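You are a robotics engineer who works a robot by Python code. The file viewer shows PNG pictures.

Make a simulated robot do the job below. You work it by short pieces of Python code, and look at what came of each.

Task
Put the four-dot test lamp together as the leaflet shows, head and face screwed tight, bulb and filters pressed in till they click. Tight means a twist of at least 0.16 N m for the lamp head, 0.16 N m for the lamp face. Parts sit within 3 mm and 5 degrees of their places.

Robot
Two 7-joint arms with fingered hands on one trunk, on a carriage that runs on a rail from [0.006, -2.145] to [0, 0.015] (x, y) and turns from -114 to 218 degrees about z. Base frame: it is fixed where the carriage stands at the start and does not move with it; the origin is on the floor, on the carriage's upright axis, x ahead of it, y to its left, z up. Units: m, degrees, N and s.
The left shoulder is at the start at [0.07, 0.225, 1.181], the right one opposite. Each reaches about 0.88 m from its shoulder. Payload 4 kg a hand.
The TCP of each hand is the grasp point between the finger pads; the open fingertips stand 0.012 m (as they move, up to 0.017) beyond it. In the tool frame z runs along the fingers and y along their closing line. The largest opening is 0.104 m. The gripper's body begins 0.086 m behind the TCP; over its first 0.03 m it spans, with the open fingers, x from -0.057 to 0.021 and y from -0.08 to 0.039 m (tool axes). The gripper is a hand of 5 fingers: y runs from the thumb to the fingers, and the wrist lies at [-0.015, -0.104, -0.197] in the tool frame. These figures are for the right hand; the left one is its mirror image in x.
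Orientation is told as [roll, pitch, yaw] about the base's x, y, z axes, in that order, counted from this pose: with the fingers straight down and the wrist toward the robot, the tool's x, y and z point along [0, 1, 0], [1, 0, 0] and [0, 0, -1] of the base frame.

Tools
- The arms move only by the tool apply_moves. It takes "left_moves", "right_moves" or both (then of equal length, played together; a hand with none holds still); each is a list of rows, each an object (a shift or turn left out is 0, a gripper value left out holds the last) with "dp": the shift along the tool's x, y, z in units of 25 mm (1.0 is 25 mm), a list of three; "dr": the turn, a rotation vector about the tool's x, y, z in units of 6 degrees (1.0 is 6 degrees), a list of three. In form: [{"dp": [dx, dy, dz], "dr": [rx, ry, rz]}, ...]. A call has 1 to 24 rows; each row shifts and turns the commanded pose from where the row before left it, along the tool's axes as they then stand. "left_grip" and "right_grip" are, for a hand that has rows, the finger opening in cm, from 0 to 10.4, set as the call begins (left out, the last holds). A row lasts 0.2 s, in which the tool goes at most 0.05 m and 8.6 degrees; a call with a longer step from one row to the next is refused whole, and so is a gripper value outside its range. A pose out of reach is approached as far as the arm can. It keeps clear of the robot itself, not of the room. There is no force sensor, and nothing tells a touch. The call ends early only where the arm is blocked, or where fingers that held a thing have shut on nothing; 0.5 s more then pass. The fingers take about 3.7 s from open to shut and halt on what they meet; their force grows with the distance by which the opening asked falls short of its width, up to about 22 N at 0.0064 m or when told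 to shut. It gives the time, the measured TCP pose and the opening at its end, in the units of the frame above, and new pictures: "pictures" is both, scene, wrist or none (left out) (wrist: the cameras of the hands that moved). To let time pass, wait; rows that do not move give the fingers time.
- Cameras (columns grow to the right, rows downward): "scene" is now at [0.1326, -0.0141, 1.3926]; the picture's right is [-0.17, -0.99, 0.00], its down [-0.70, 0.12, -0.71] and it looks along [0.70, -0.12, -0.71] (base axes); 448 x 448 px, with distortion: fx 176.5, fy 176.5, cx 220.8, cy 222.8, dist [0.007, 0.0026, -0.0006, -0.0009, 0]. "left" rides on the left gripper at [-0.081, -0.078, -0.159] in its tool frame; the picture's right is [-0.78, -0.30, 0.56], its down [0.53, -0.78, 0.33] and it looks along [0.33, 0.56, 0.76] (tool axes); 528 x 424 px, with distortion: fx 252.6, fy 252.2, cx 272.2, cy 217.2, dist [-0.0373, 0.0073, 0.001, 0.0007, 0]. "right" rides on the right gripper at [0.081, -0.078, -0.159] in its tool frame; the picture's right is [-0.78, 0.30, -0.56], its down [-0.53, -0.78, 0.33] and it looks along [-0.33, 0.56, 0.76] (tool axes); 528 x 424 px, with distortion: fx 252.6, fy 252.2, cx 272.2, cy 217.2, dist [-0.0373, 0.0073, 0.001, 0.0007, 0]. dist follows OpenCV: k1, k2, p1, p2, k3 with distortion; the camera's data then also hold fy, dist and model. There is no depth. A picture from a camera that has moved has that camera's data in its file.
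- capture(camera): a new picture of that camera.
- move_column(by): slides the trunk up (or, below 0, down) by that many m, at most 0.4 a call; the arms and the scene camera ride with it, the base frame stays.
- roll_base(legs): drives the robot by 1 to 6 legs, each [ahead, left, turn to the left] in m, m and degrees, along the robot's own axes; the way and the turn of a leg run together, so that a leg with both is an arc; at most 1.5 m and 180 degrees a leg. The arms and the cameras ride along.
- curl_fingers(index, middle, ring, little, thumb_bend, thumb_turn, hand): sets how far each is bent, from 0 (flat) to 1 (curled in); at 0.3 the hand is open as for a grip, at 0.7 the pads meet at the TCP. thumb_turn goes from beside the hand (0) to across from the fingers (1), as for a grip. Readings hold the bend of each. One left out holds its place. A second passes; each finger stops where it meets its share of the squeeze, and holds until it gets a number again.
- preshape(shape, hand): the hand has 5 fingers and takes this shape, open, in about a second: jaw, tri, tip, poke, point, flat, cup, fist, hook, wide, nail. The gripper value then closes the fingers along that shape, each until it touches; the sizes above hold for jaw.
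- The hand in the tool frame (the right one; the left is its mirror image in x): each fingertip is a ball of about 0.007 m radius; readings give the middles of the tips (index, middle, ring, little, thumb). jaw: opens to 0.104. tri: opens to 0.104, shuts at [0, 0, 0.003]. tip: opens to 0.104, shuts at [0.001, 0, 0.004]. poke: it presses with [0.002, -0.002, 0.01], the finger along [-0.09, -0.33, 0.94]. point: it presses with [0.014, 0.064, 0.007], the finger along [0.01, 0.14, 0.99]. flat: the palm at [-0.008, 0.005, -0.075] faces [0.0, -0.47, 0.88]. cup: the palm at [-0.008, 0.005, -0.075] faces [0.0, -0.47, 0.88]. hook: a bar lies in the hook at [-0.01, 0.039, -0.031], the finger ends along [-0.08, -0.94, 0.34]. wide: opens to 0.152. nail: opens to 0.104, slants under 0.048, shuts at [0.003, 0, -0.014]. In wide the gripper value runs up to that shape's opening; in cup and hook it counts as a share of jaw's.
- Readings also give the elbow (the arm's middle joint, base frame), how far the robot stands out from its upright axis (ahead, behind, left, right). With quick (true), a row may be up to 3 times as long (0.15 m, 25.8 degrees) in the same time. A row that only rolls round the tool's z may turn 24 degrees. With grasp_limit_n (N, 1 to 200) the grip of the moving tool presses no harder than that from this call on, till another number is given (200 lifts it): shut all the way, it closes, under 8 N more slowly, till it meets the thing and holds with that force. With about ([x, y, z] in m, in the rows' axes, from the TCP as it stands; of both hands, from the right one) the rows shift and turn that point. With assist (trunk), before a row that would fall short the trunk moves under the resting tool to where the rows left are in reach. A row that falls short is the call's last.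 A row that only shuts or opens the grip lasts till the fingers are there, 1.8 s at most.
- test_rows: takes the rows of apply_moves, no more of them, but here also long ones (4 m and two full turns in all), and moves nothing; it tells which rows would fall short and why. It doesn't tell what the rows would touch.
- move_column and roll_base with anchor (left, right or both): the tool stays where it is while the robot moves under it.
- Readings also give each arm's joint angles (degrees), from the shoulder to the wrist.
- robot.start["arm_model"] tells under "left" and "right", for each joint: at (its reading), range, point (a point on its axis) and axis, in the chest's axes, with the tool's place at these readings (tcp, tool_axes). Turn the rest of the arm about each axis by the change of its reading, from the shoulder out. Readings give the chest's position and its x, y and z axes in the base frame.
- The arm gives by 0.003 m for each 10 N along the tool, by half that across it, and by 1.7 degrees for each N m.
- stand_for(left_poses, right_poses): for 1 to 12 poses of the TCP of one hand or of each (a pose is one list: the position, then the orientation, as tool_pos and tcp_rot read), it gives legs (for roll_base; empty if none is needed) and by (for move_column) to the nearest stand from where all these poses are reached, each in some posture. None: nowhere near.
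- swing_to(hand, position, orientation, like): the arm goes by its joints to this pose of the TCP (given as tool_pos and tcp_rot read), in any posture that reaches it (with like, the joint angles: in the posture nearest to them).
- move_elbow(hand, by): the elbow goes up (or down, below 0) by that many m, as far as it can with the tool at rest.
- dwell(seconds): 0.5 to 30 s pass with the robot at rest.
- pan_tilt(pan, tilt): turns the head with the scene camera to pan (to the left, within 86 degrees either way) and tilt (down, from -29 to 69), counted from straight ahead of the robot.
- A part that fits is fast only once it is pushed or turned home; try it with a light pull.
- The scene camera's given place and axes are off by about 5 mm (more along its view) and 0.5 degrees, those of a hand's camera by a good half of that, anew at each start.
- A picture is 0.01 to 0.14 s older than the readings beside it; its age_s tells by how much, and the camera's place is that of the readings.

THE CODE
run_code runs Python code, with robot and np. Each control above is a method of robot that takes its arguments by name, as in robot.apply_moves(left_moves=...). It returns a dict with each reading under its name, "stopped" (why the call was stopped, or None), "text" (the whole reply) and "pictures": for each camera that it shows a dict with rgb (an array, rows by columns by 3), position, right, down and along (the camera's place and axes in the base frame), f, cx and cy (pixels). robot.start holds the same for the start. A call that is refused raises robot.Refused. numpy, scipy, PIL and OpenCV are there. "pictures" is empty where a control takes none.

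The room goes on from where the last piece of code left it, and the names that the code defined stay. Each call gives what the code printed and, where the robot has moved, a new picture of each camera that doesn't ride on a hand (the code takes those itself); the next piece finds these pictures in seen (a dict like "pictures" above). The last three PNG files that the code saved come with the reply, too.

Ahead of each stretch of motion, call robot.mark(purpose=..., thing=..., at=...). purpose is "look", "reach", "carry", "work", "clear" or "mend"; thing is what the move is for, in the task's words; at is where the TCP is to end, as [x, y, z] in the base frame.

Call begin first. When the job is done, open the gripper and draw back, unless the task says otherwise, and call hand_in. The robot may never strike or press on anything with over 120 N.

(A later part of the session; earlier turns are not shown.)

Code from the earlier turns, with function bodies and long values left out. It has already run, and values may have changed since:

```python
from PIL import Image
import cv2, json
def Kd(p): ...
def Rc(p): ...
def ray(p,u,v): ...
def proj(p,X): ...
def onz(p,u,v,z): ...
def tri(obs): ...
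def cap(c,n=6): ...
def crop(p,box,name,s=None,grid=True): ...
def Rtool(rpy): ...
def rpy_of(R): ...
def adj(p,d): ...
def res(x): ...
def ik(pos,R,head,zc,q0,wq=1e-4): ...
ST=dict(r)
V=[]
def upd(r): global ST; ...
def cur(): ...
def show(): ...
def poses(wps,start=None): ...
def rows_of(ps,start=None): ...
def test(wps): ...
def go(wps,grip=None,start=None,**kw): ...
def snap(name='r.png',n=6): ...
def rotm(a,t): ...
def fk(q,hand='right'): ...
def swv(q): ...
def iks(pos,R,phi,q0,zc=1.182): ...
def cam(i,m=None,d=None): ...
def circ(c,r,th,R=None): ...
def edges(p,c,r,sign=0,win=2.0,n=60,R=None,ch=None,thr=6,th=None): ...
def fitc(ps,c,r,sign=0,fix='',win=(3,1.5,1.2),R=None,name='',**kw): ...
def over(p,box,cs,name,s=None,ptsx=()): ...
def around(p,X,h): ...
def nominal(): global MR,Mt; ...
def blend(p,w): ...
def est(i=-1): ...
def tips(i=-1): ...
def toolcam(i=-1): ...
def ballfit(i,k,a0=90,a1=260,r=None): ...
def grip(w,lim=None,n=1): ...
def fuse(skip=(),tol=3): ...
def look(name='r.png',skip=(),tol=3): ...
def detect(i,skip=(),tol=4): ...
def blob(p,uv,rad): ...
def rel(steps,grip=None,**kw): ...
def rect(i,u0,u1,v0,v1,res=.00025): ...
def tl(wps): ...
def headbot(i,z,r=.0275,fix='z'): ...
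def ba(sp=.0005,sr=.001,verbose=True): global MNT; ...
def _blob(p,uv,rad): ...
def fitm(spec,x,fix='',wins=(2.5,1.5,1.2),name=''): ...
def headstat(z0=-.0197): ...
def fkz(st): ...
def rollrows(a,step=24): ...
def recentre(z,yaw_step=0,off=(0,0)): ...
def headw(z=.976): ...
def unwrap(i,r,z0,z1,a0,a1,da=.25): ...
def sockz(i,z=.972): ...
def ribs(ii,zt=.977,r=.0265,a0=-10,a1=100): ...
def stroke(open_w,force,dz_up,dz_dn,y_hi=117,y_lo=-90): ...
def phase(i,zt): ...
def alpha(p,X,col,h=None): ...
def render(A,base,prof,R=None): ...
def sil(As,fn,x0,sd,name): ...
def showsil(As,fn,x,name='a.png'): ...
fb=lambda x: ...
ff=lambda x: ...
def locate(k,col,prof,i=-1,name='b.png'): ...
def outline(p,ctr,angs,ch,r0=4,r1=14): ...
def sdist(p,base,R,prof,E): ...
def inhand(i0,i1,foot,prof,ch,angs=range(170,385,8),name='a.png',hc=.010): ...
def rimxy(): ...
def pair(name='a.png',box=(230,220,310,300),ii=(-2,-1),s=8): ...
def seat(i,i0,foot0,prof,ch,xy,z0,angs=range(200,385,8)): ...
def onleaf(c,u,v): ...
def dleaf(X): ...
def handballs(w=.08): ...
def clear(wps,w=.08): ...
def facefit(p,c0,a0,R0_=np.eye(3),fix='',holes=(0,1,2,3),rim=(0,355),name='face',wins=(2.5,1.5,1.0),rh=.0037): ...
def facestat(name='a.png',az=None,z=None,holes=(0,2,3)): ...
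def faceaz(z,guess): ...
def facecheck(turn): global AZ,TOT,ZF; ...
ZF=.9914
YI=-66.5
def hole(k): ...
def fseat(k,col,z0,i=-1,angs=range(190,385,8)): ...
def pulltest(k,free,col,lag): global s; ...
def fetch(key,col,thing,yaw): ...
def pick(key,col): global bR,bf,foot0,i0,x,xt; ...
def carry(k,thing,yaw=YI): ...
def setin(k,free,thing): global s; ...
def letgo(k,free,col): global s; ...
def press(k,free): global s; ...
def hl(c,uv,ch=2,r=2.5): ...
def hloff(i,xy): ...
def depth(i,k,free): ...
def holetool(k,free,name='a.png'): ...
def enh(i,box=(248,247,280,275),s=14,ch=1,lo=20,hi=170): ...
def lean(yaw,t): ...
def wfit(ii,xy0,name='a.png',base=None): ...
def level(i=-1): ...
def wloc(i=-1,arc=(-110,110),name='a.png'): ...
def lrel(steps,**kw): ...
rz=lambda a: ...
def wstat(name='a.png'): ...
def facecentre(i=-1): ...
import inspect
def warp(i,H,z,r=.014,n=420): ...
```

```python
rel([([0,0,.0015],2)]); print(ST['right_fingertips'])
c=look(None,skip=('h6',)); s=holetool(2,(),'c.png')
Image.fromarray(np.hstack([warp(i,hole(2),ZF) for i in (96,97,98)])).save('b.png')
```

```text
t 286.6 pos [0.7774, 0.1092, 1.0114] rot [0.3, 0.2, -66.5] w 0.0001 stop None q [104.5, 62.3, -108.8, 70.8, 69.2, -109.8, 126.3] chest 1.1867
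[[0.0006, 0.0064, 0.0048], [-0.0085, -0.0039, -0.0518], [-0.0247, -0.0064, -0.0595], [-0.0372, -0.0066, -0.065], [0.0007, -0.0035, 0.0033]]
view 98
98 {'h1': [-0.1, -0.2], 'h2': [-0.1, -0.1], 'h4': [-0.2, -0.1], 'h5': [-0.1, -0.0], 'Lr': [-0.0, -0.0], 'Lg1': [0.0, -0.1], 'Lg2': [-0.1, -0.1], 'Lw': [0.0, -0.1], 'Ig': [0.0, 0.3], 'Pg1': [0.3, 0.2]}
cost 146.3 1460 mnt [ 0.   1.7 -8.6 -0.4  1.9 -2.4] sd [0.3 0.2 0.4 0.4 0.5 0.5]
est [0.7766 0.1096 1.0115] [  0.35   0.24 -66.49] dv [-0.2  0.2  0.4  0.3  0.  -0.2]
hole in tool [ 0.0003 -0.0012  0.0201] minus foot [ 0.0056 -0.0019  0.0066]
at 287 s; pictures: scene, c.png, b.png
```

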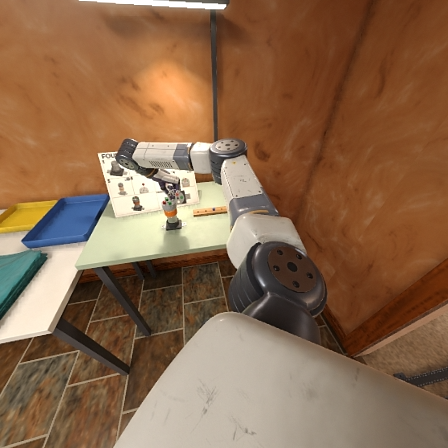

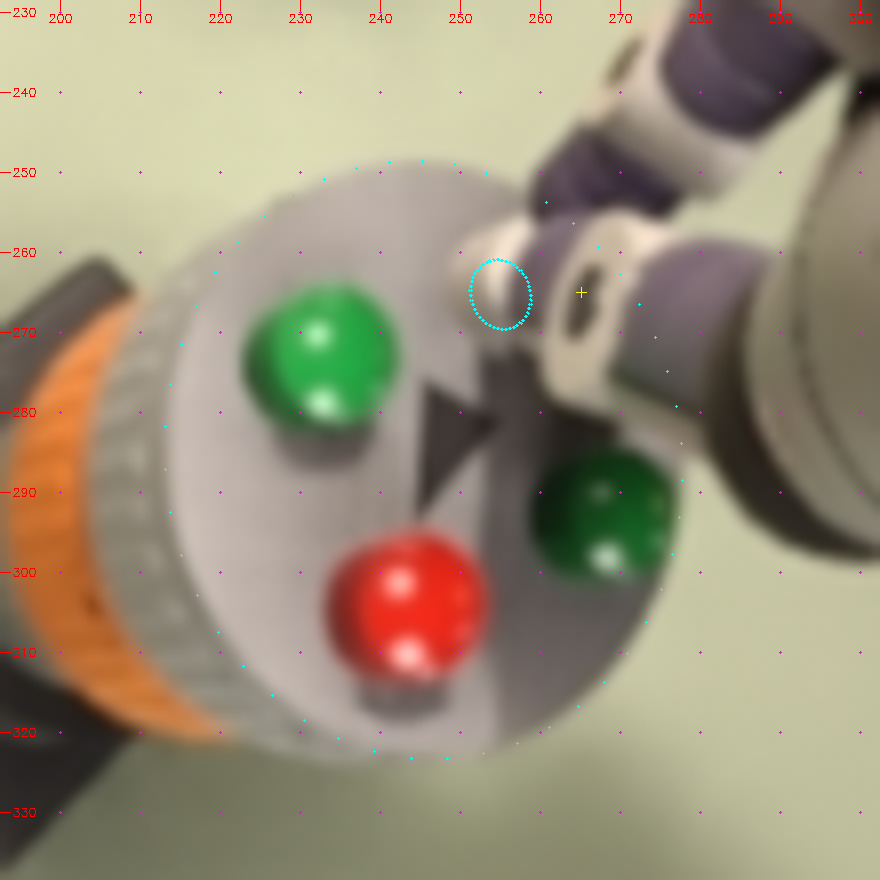

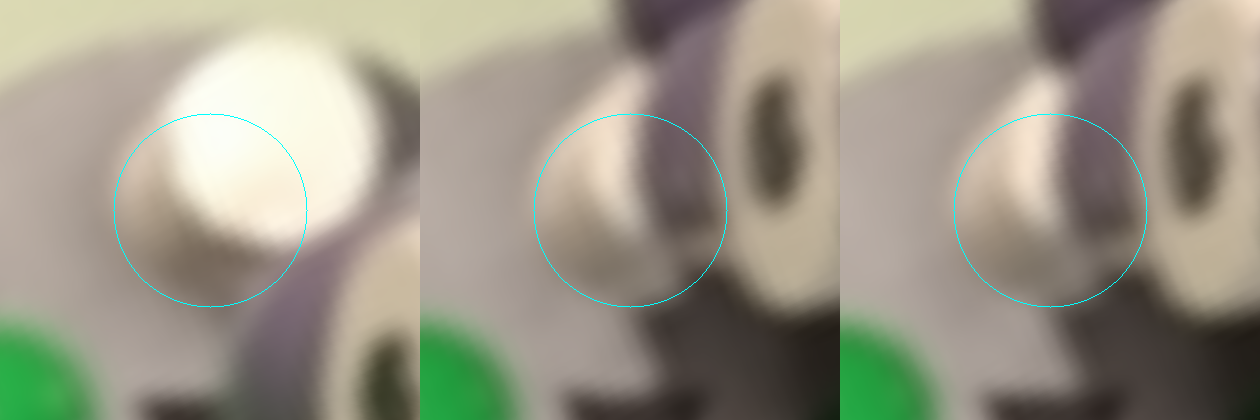

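```python
robot.mark(purpose='work',thing='white filter',at=[float(hole(2)[0]),float(hole(2)[1]),1.008])
rel([([0,0,-(.0088+.0015)],2)])
t,R=est(); dz=t[2]+.0015-(ZF+.0122)
rel([([0,0,0],1),([s[0]-.0003,s[1],dz],3)],grip=1.9); print(ST['right_fingertips'])
c=look(None,skip=('h6',)); s=holetool(2,())
Image.fromarray(np.hstack([warp(i,hole(2),ZF) for i in (96,98,99)])).save('b.png')
```

```text
t 287.2 pos [0.7775, 0.1088, 1.0128] rot [-0.1, 0.1, -66.5] w 0.0001 stop None q [104.8, 62.4, -108.6, 70.9, 69.1, -110.5, 125.9] chest 1.1854
t 289.0 pos [0.7774, 0.1087, 1.003] rot [-0.1, 0.0, -66.5] w 0.0195 stop None q [103.6, 62.3, -108.6, 70.8, 69.2, -109.6, 126.5] chest 1.1856
[[-0.0007, 0.0158, 0.0042], [-0.0093, -0.0041, -0.047], [-0.025, -0.0076, -0.0552], [-0.0368, -0.0088, -0.0616], [0.0001, -0.0179, 0.0031]]
view 99
99 {'h1': [0.2, -0.5], 'h2': [0.2, -0.5], 'h4': [0.1, -0.4], 'h5': [0.1, -0.4], 'Lr': [0.1, -0.7], 'Lg1': [0.2, -0.7], 'Lg2': [0.1, -0.7], 'Lw': [0.2, -0.7], 'Pg1': [0.1, -1.3]}
cost 147.9 1478 mnt [ 0.   1.7 -8.6 -0.4  1.9 -2.4] sd [0.3 0.2 0.4 0.4 0.5 0.5]
est [0.7774 0.109  1.0037] [-1.60e-01 -1.00e-02 -6.65e+01] dv [-0.3  0.3 -0.5  0.2  0.4  0.1]
hole in tool [ 0.     -0.0021  0.0123] minus foot [ 0.0052 -0.0028 -0.0012]
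at 289 s; pictures: scene, a.png, b.png
```

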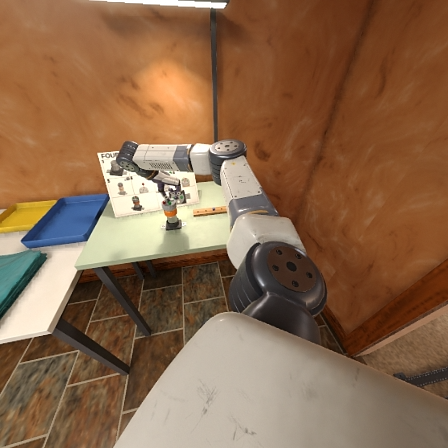

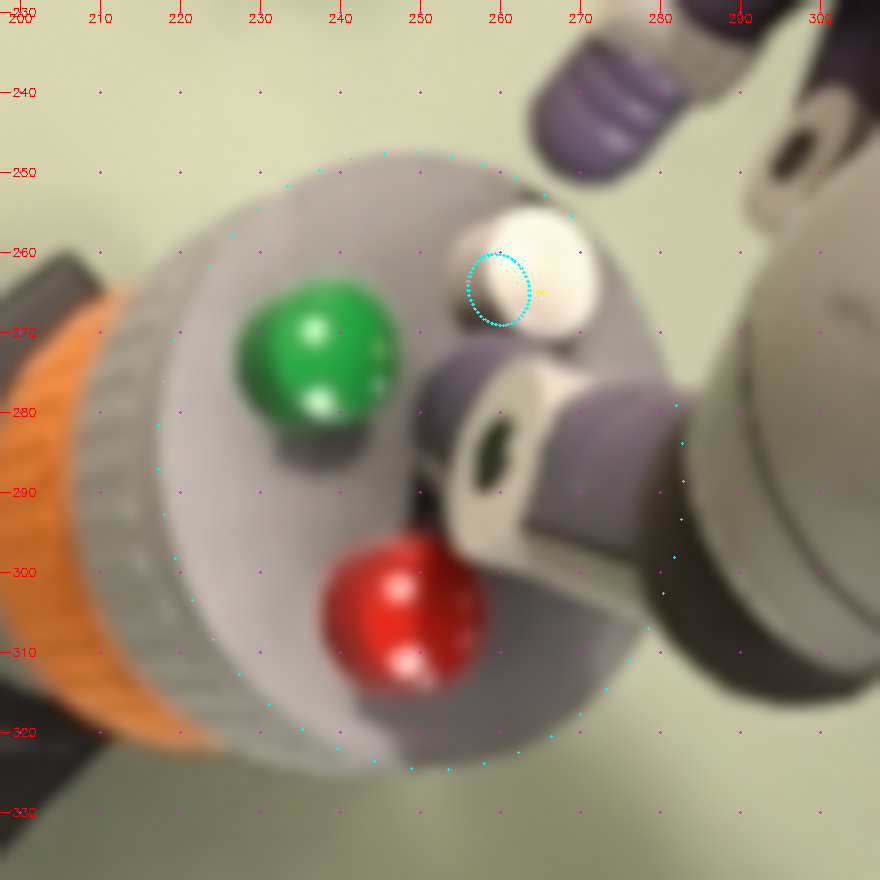

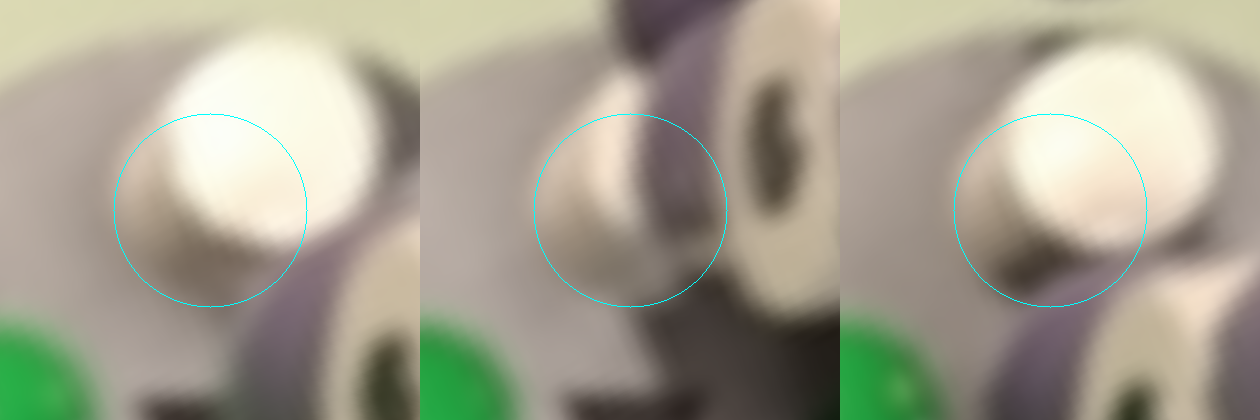

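```python
rel([([0,-.001,0],1)],grip=0,grasp_limit_n=3.5); print(ST['right_fingertips'])
c=look(None,skip=('h6',)); s=holetool(2,())
rel([([0,0,-.0045],4)]); print(ST['right_fingertips'])
c=look(None,skip=('h6',)); s=holetool(2,())
pair('b.png',(225,235,285,295),s=10)
Image.fromarray(np.vstack([np.hstack([warp(i,hole(2),ZF) for i in (99,100,101)]),np.hstack([warp(99,hole(k),ZF) for k in (1,0)]+[warp(98,hole(3),ZF)])])).save('c.png')
```

```text
t 290.5 pos [0.7768, 0.1111, 1.0037] rot [-0.2, 0.0, -66.6] w 0.0077 stop None q [103.5, 62.2, -108.5, 70.8, 69.2, -109.7, 126.7] chest 1.1856
[[0.0007, 0.012, 0.0044], [-0.0074, -0.0028, -0.0533], [-0.025, -0.0072, -0.06], [-0.0366, -0.0071, -0.0668], [-0.0009, -0.0136, 0.0032]]
view 100
100 {'h1': [0.2, 0.3], 'h2': [0.0, 0.3], 'h4': [0.1, 0.3], 'h5': [-0.0, 0.3], 'Lr': [-0.0, 0.4], 'Lg1': [-0.0, 0.4], 'Lg2': [-0.1, 0.4], 'Lw': [0.1, 0.4], 'Pg1': [-0.1, 0.5]}
cost 149.2 1496 mnt [-0.   1.7 -8.6 -0.4  1.9 -2.4] sd [0.3 0.2 0.4 0.4 0.5 0.5]
est [0.7766 0.11   1.004 ] [ -0.17   0.   -66.56] dv [ 0.3 -0.2 -0.1 -0.3 -0.5  0. ]
hole in tool [ 0.0003 -0.0009  0.0126] minus foot [ 0.0056 -0.0016 -0.0009]
t 291.8 pos [0.7767, 0.1095, 1.0069] rot [-0.2, 0.0, -66.6] w 0.0078 stop None q [103.7, 62.2, -108.4, 70.9, 69.1, -110.1, 126.6] chest 1.1857
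[[0.0007, 0.012, 0.0044], [-0.0076, -0.0028, -0.0541], [-0.0248, -0.0054, -0.0609], [-0.0367, -0.0068, -0.0675], [-0.0003, -0.0121, 0.0026]]
view 101
101 {'h1': [0.3, 0.1], 'h2': [0.4, 0.1], 'h4': [0.3, 0.1], 'h5': [0.3, 0.3], 'Lr': [0.6, 0.2], 'Lg1': [0.6, 0.2], 'Lg2': [0.5, 0.1], 'Lw': [0.6, 0.2], 'Pg1': [1.0, 0.2]}
cost 150.5 1514 mnt [-0.   1.7 -8.6 -0.4  1.9 -2.4] sd [0.3 0.2 0.4 0.4 0.5 0.5]
est [0.7765 0.1101 1.0064] [-1.800e-01 -3.000e-02 -6.657e+01] dv [ 0.3  0.3 -0.1 -0.1 -0.3  0.5]
hole in tool [ 0.0003 -0.0008  0.015 ] minus foot [ 0.0056 -0.0015  0.0015]
at 292 s; pictures: scene, a.png, b.png, c.png
```

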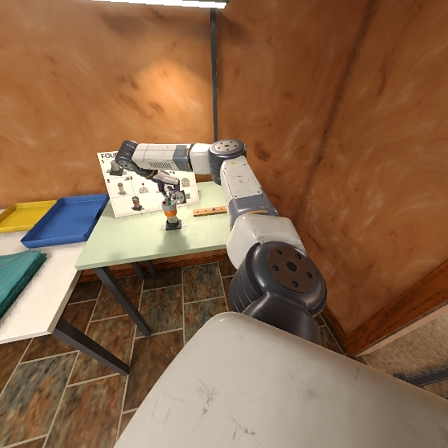

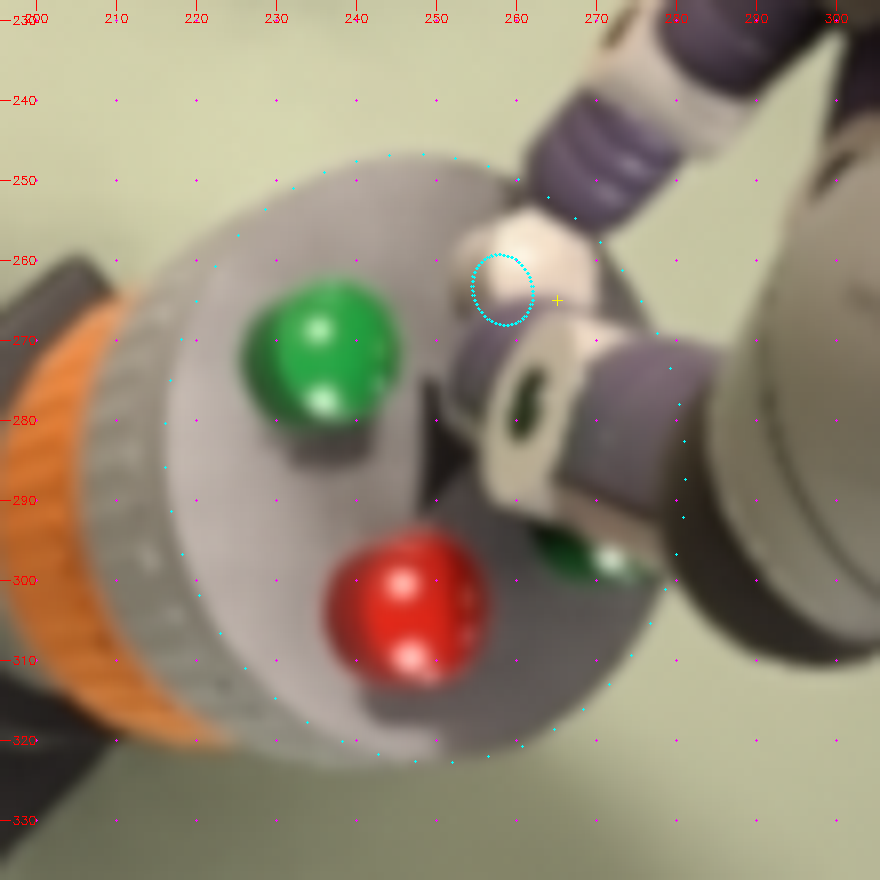

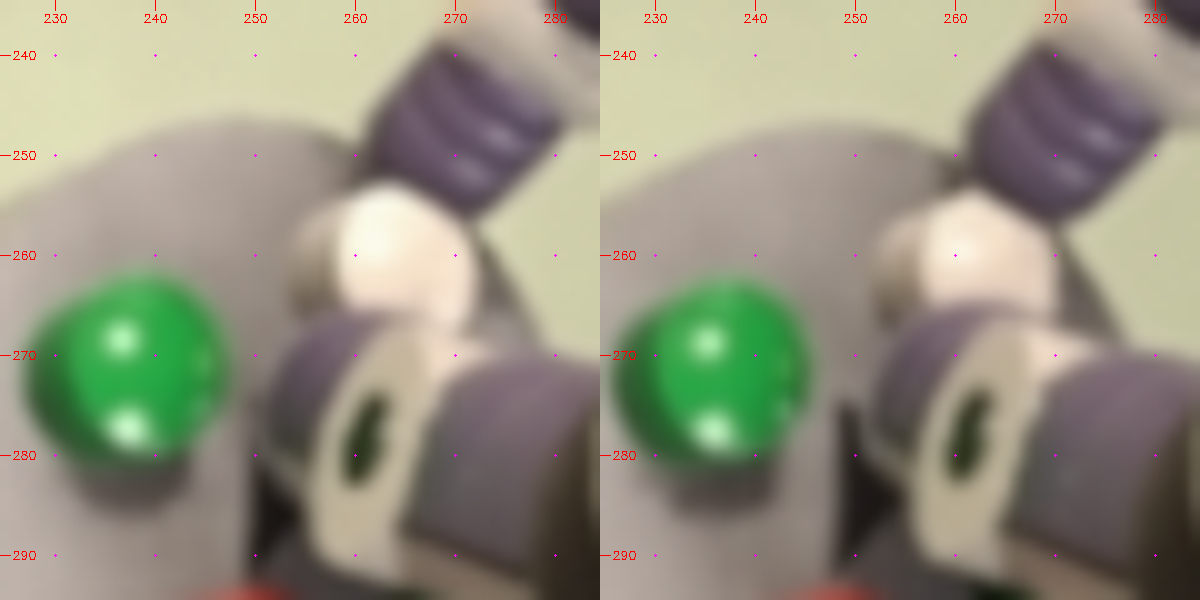

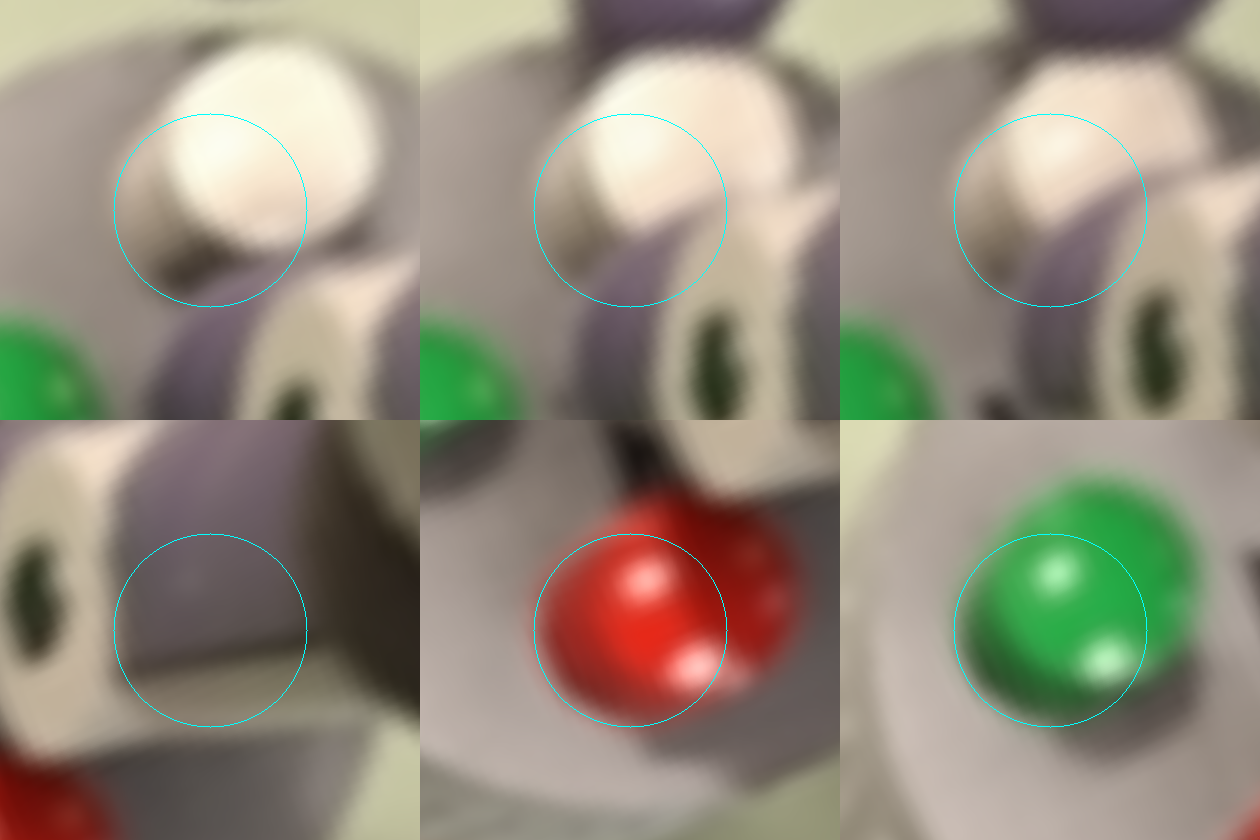

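```python
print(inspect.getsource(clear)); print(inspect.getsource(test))
t,R=est()
W1=[(t+[0,0,.001],R,.001),(t+[0,0,.05],R,.012)]
W2=[(t+[0,0,.05],R,.012),([0.69,0.03,1.10],[0,0,YI+15],.025)]
test(W2); clear(W2[0]); clear(W2[1]); print(ST['right_elbow'] if 'right_elbow' in ST else [k for k in ST])
```

```text
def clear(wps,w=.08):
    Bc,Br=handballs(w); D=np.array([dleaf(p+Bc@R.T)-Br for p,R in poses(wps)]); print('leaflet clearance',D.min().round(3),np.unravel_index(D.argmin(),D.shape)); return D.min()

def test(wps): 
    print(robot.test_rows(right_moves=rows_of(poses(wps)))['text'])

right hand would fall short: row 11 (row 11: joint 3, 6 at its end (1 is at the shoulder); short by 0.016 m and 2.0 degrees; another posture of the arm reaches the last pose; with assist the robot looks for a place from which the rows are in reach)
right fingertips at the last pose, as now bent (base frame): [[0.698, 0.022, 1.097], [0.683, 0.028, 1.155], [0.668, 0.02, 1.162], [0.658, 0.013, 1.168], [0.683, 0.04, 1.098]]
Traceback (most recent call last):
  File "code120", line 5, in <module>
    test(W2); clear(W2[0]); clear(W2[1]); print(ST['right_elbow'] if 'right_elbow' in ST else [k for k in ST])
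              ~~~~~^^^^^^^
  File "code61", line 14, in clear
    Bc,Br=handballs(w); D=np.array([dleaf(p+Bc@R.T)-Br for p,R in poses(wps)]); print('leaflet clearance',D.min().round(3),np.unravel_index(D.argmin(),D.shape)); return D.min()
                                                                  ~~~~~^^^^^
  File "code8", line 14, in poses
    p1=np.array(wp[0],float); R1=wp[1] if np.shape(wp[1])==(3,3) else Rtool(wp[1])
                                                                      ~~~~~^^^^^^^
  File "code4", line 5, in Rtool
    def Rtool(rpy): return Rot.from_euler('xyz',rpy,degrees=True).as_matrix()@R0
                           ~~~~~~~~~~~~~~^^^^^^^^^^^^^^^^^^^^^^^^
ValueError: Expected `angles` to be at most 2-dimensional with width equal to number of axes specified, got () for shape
at 292 s; pictures: scene
```

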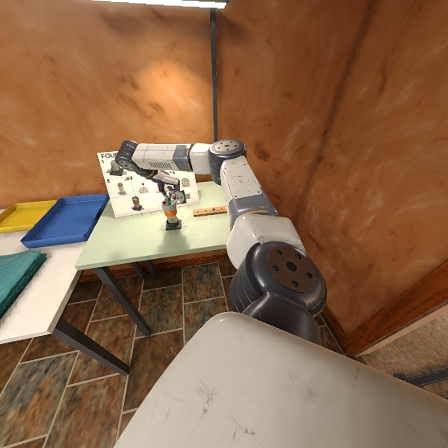

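```python
for end,rpy in (([0.74,0.0,1.07],[0,0,YI]),([0.74,0.0,1.08],[15,0,YI]),([0.72,0.0,1.08],[0,-20,YI+15]),([0.72,0.0,1.08],[0,20,YI+15]),([0.72,0.0,1.08],[20,0,YI+20])):
    W2=[(t+[0,0,.04],R,.014),(end,rpy,.025)]
    print(end,rpy); test(W2); clear(W2)
print([k for k in ST]); print(ST.get('right_elbow'),ST.get('chest'))
```

```text
[0.74, 0.0, 1.07] [0, 0, -66.5]
every row is in reach
right fingertips at the last pose, as now bent (base frame): [[0.746, -0.009, 1.067], [0.732, 0.0, 1.125], [0.715, -0.004, 1.132], [0.704, -0.008, 1.138], [0.736, 0.011, 1.068]]
leaflet clearance 0.17 (np.int64(0), np.int64(7))
[0.74, 0.0, 1.08] [15, 0, -66.5]
right hand would fall short: row 8 (row 8: joint 3, 6 at its end (1 is at the shoulder); short by 0.006 m and 1.0 degrees; another posture of the arm reaches the last pose; with assist the robot looks for a place from which the rows are in reach)
right fingertips at the last pose, as now bent (base frame): [[0.747, -0.009, 1.077], [0.72, -0.005, 1.131], [0.702, -0.01, 1.133], [0.689, -0.014, 1.136], [0.737, 0.012, 1.078]]
leaflet clearance 0.17 (np.int64(0), np.int64(7))
[0.72, 0.0, 1.08] [0, -20, -51.5]
right hand would fall short: row 8, 9 (row 8: joint 3, 6 at its end (1 is at the shoulder); short by 0.011 m and 2.0 degrees; another posture of the arm reaches the last pose; with assist the robot looks for a place from which the rows are in reach)
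right fingertips at the last pose, as now bent (base frame): [[0.729, -0.008, 1.081], [0.701, 0.012, 1.13], [0.685, 0.006, 1.136], [0.673, 0.0, 1.141], [0.714, 0.008, 1.074]]
leaflet clearance 0.17 (np.int64(0), np.int64(7))
[0.72, 0.0, 1.08] [0, 20, -51.5]
every row is in reach
right fingertips at the last pose, as now bent (base frame): [[0.727, -0.006, 1.073], [0.724, -0.016, 1.133], [0.711, -0.027, 1.14], [0.702, -0.035, 1.146], [0.713, 0.01, 1.082]]
leaflet clearance 0.17 (np.int64(0), np.int64(7))
[0.72, 0.0, 1.08] [20, 0, -46.5]
every row is in reach
right fingertips at the last pose, as now bent (base frame): [[0.73, -0.006, 1.077], [0.7, -0.015, 1.129], [0.685, -0.026, 1.13], [0.674, -0.034, 1.131], [0.713, 0.01, 1.078]]
leaflet clearance 0.17 (np.int64(0), np.int64(7))
['stopped', 'text', 'clock', 'left_tool_pos', 'left_tcp_rot', 'left_gripper_width', 'left_shape', 'left_bend', 'left_fingertips', 'left_joint angles', 'left_elbow', 'right_tool_pos', 'right_tcp_rot', 'right_gripper_width', 'right_shape', 'right_bend', 'right_fingertips', 'right_joint angles', 'right_elbow', "right joints allow a turn about the tool's z of", 'trunk travel left (down, up)', 'robot x, y, heading', 'stands out', 'chest position', 'chest axes', 'head pan, tilt', 'pictures']
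[0.5652, -0.0792, 1.22] None
at 292 s; pictures: scene
```

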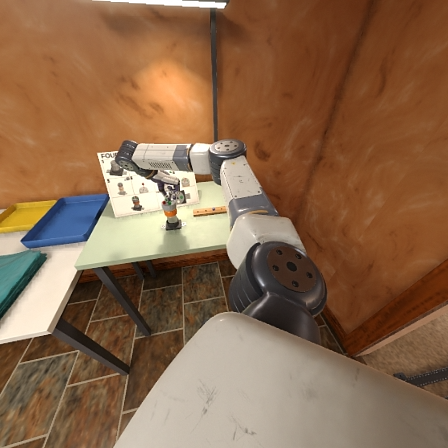

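```python
robot.mark(purpose='clear',thing='four-dot test lamp',at=[0.72,0.0,1.08])
rel([([0,0,0],1),([0,0,-.006],1),([0,0,-.04],3)],grip=1.9,grasp_limit_n=200)
c=look(None,skip=('h6',)); s=holetool(2,())
go([([0.72,0.0,1.08],[20,0,YI+20],.022)],grip=6.0)
snap('r.png')
```

```text
t 293.9 pos [0.7758, 0.1101, 1.0522] rot [-0.1, 0.0, -66.5] w 0.0198 stop None q [109.1, 61.4, -108.7, 69.7, 69.0, -114.3, 123.3] chest 1.1878
view 102
102 {'h1': [-0.1, 0.5], 'h2': [-0.1, 0.6], 'h4': [-0.1, 0.5], 'h5': [-0.2, 0.5], 'Lr': [-0.1, 0.9], 'Lg1': [0.0, 0.9], 'Lg2': [-0.1, 0.8], 'Lw': [-0.0, 0.8], 'Ig': [-0.0, 1.5], 'Pg1': [0.1, 1.5]}
cost 152.9 1534 mnt [-0.   1.7 -8.6 -0.4  1.9 -2.4] sd [0.3 0.2 0.4 0.4 0.5 0.5]
est [0.7763 0.1103 1.0535] [-1.000e-01 -3.000e-02 -6.649e+01] dv [ 0.5 -0.3  0.7 -0.1 -0.7 -0.5]
hole in tool [ 0.0006 -0.0006  0.0621] minus foot [ 0.0058 -0.0012  0.0486]
t 295.5 pos [0.7209, -0.0019, 1.0821] rot [19.6, -0.1, -46.2] w 0.0598 stop None q [121.3, 98.9, -103.7, 116.7, 50.1, -108.3, 114.7] chest 1.1866
  err mm [ 0.9 -1.9  2.1] rows 6
view 103
at 296 s; pictures: scene, a.png, r.png
```

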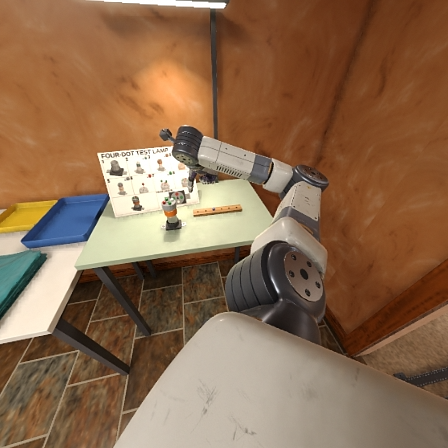

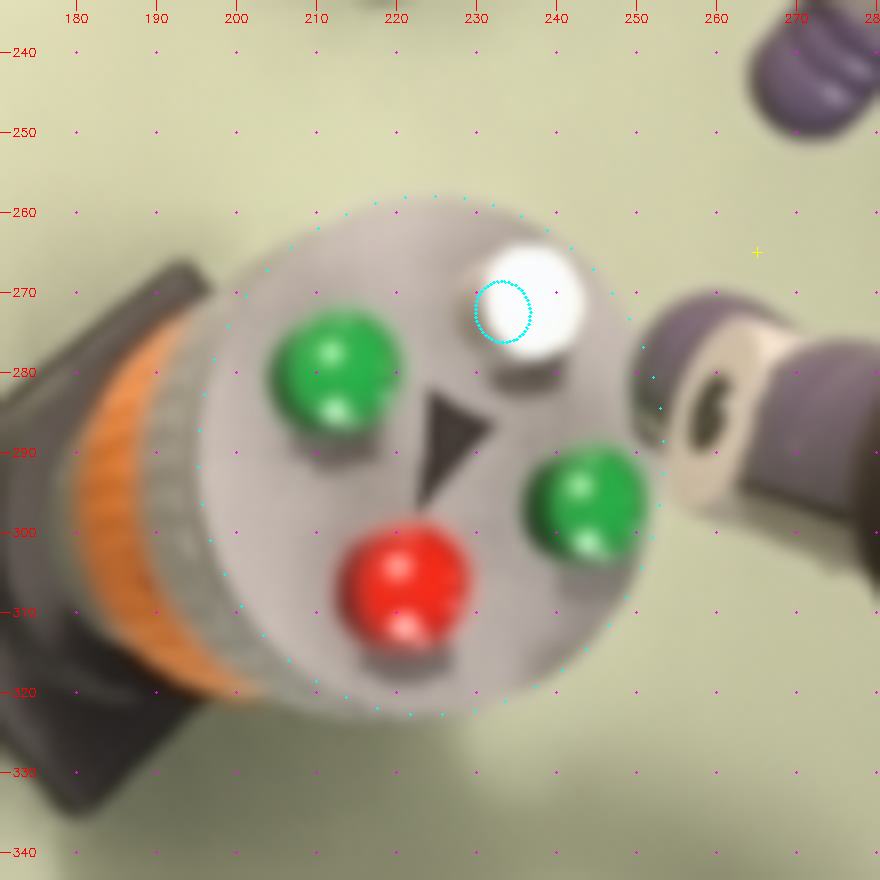

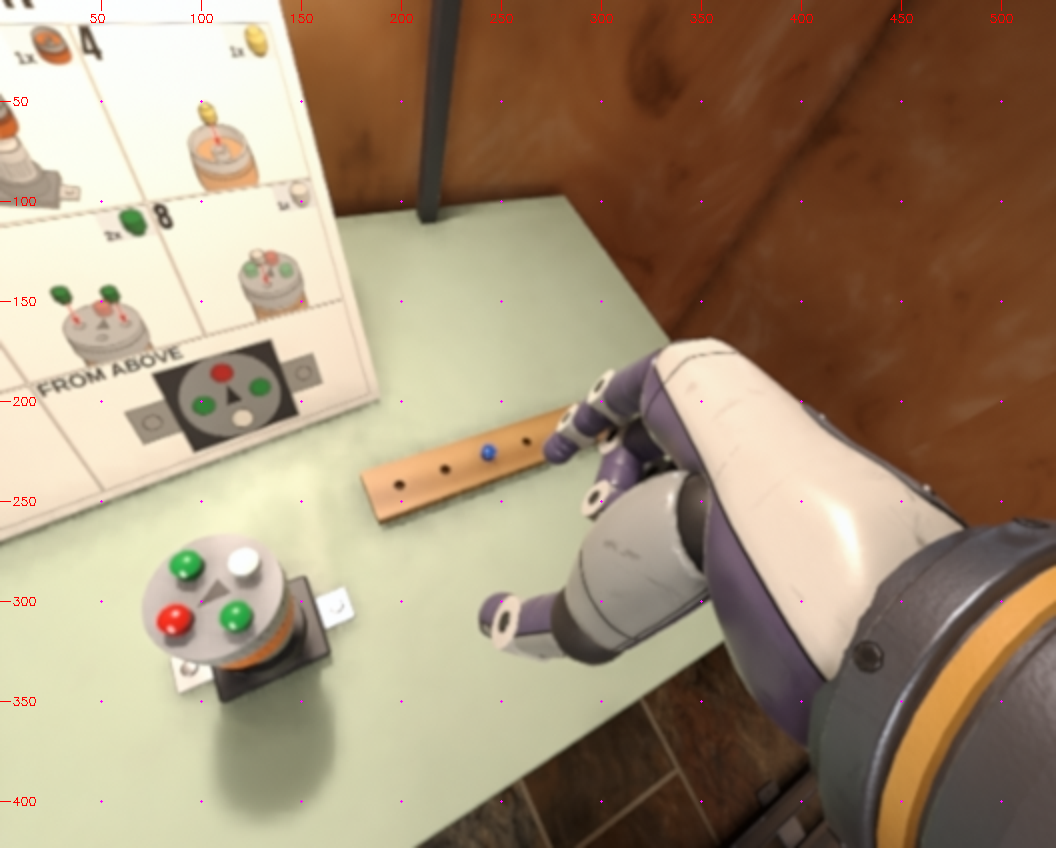

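```python
c=fuse(('h6',),3)
Image.fromarray(np.vstack([np.hstack([warp(i,hole(k),ZF+.0045,r=.012,n=300) for k in range(4)]) for i in (102,103)])).save('b.png')
crop(seen['scene'],(140,175,260,250),'a.png',8);
```

```text
103 {'h1': [0.6, -0.2], 'h2': [0.6, -0.0], 'h4': [0.4, -0.1], 'Lr': [1.0, 0.2], 'Lg1': [1.1, 0.2], 'Lg2': [0.9, 0.1], 'Lw': [0.9, 0.0], 'Ig': [1.4, 0.5], 'Iy': [0.9, 0.9], 'Pg1': [1.5, 0.4]}
cost 156.2 1554 mnt [-0.   1.7 -8.5 -0.4  1.8 -2.3] sd [0.3 0.2 0.4 0.4 0.5 0.5]
est [ 7.2080e-01 -3.0000e-04  1.0824e+00] [ 19.7   -0.09 -46.17] dv [-0.2  0.7  0.8  1.1 -0.4  0.1]
at 296 s; pictures: b.png, a.png
```

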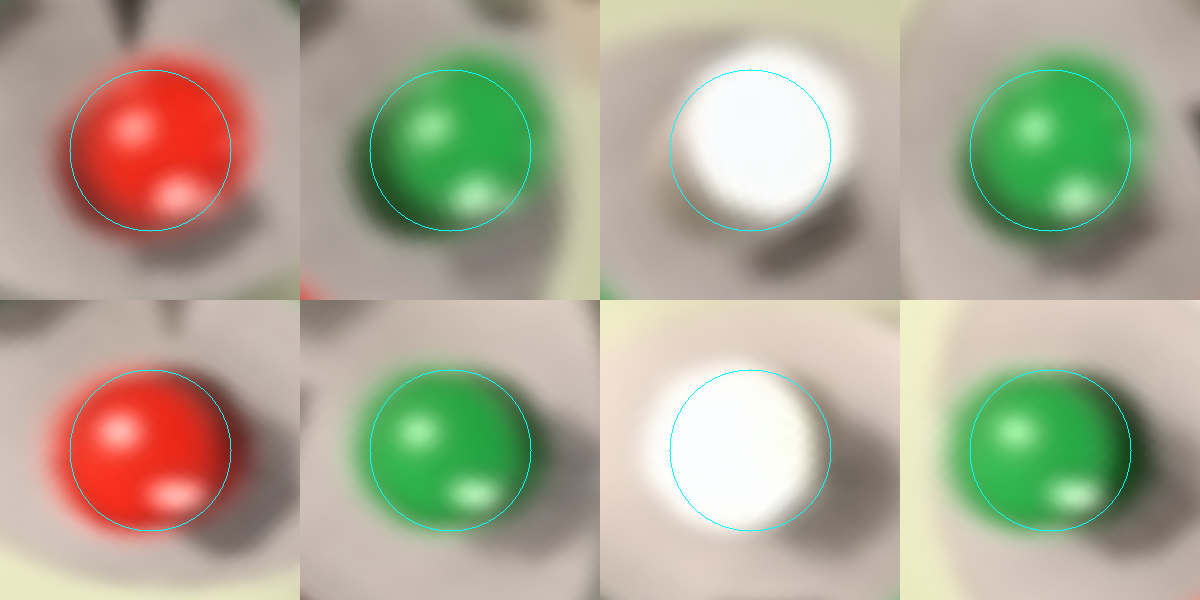

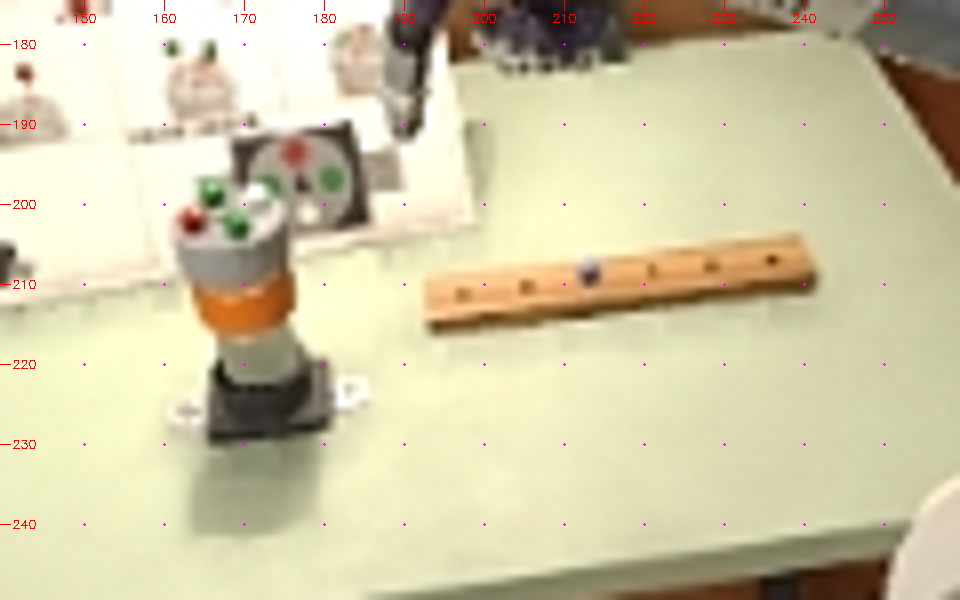

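Request:
hand_in()

```text
Handed in.
```

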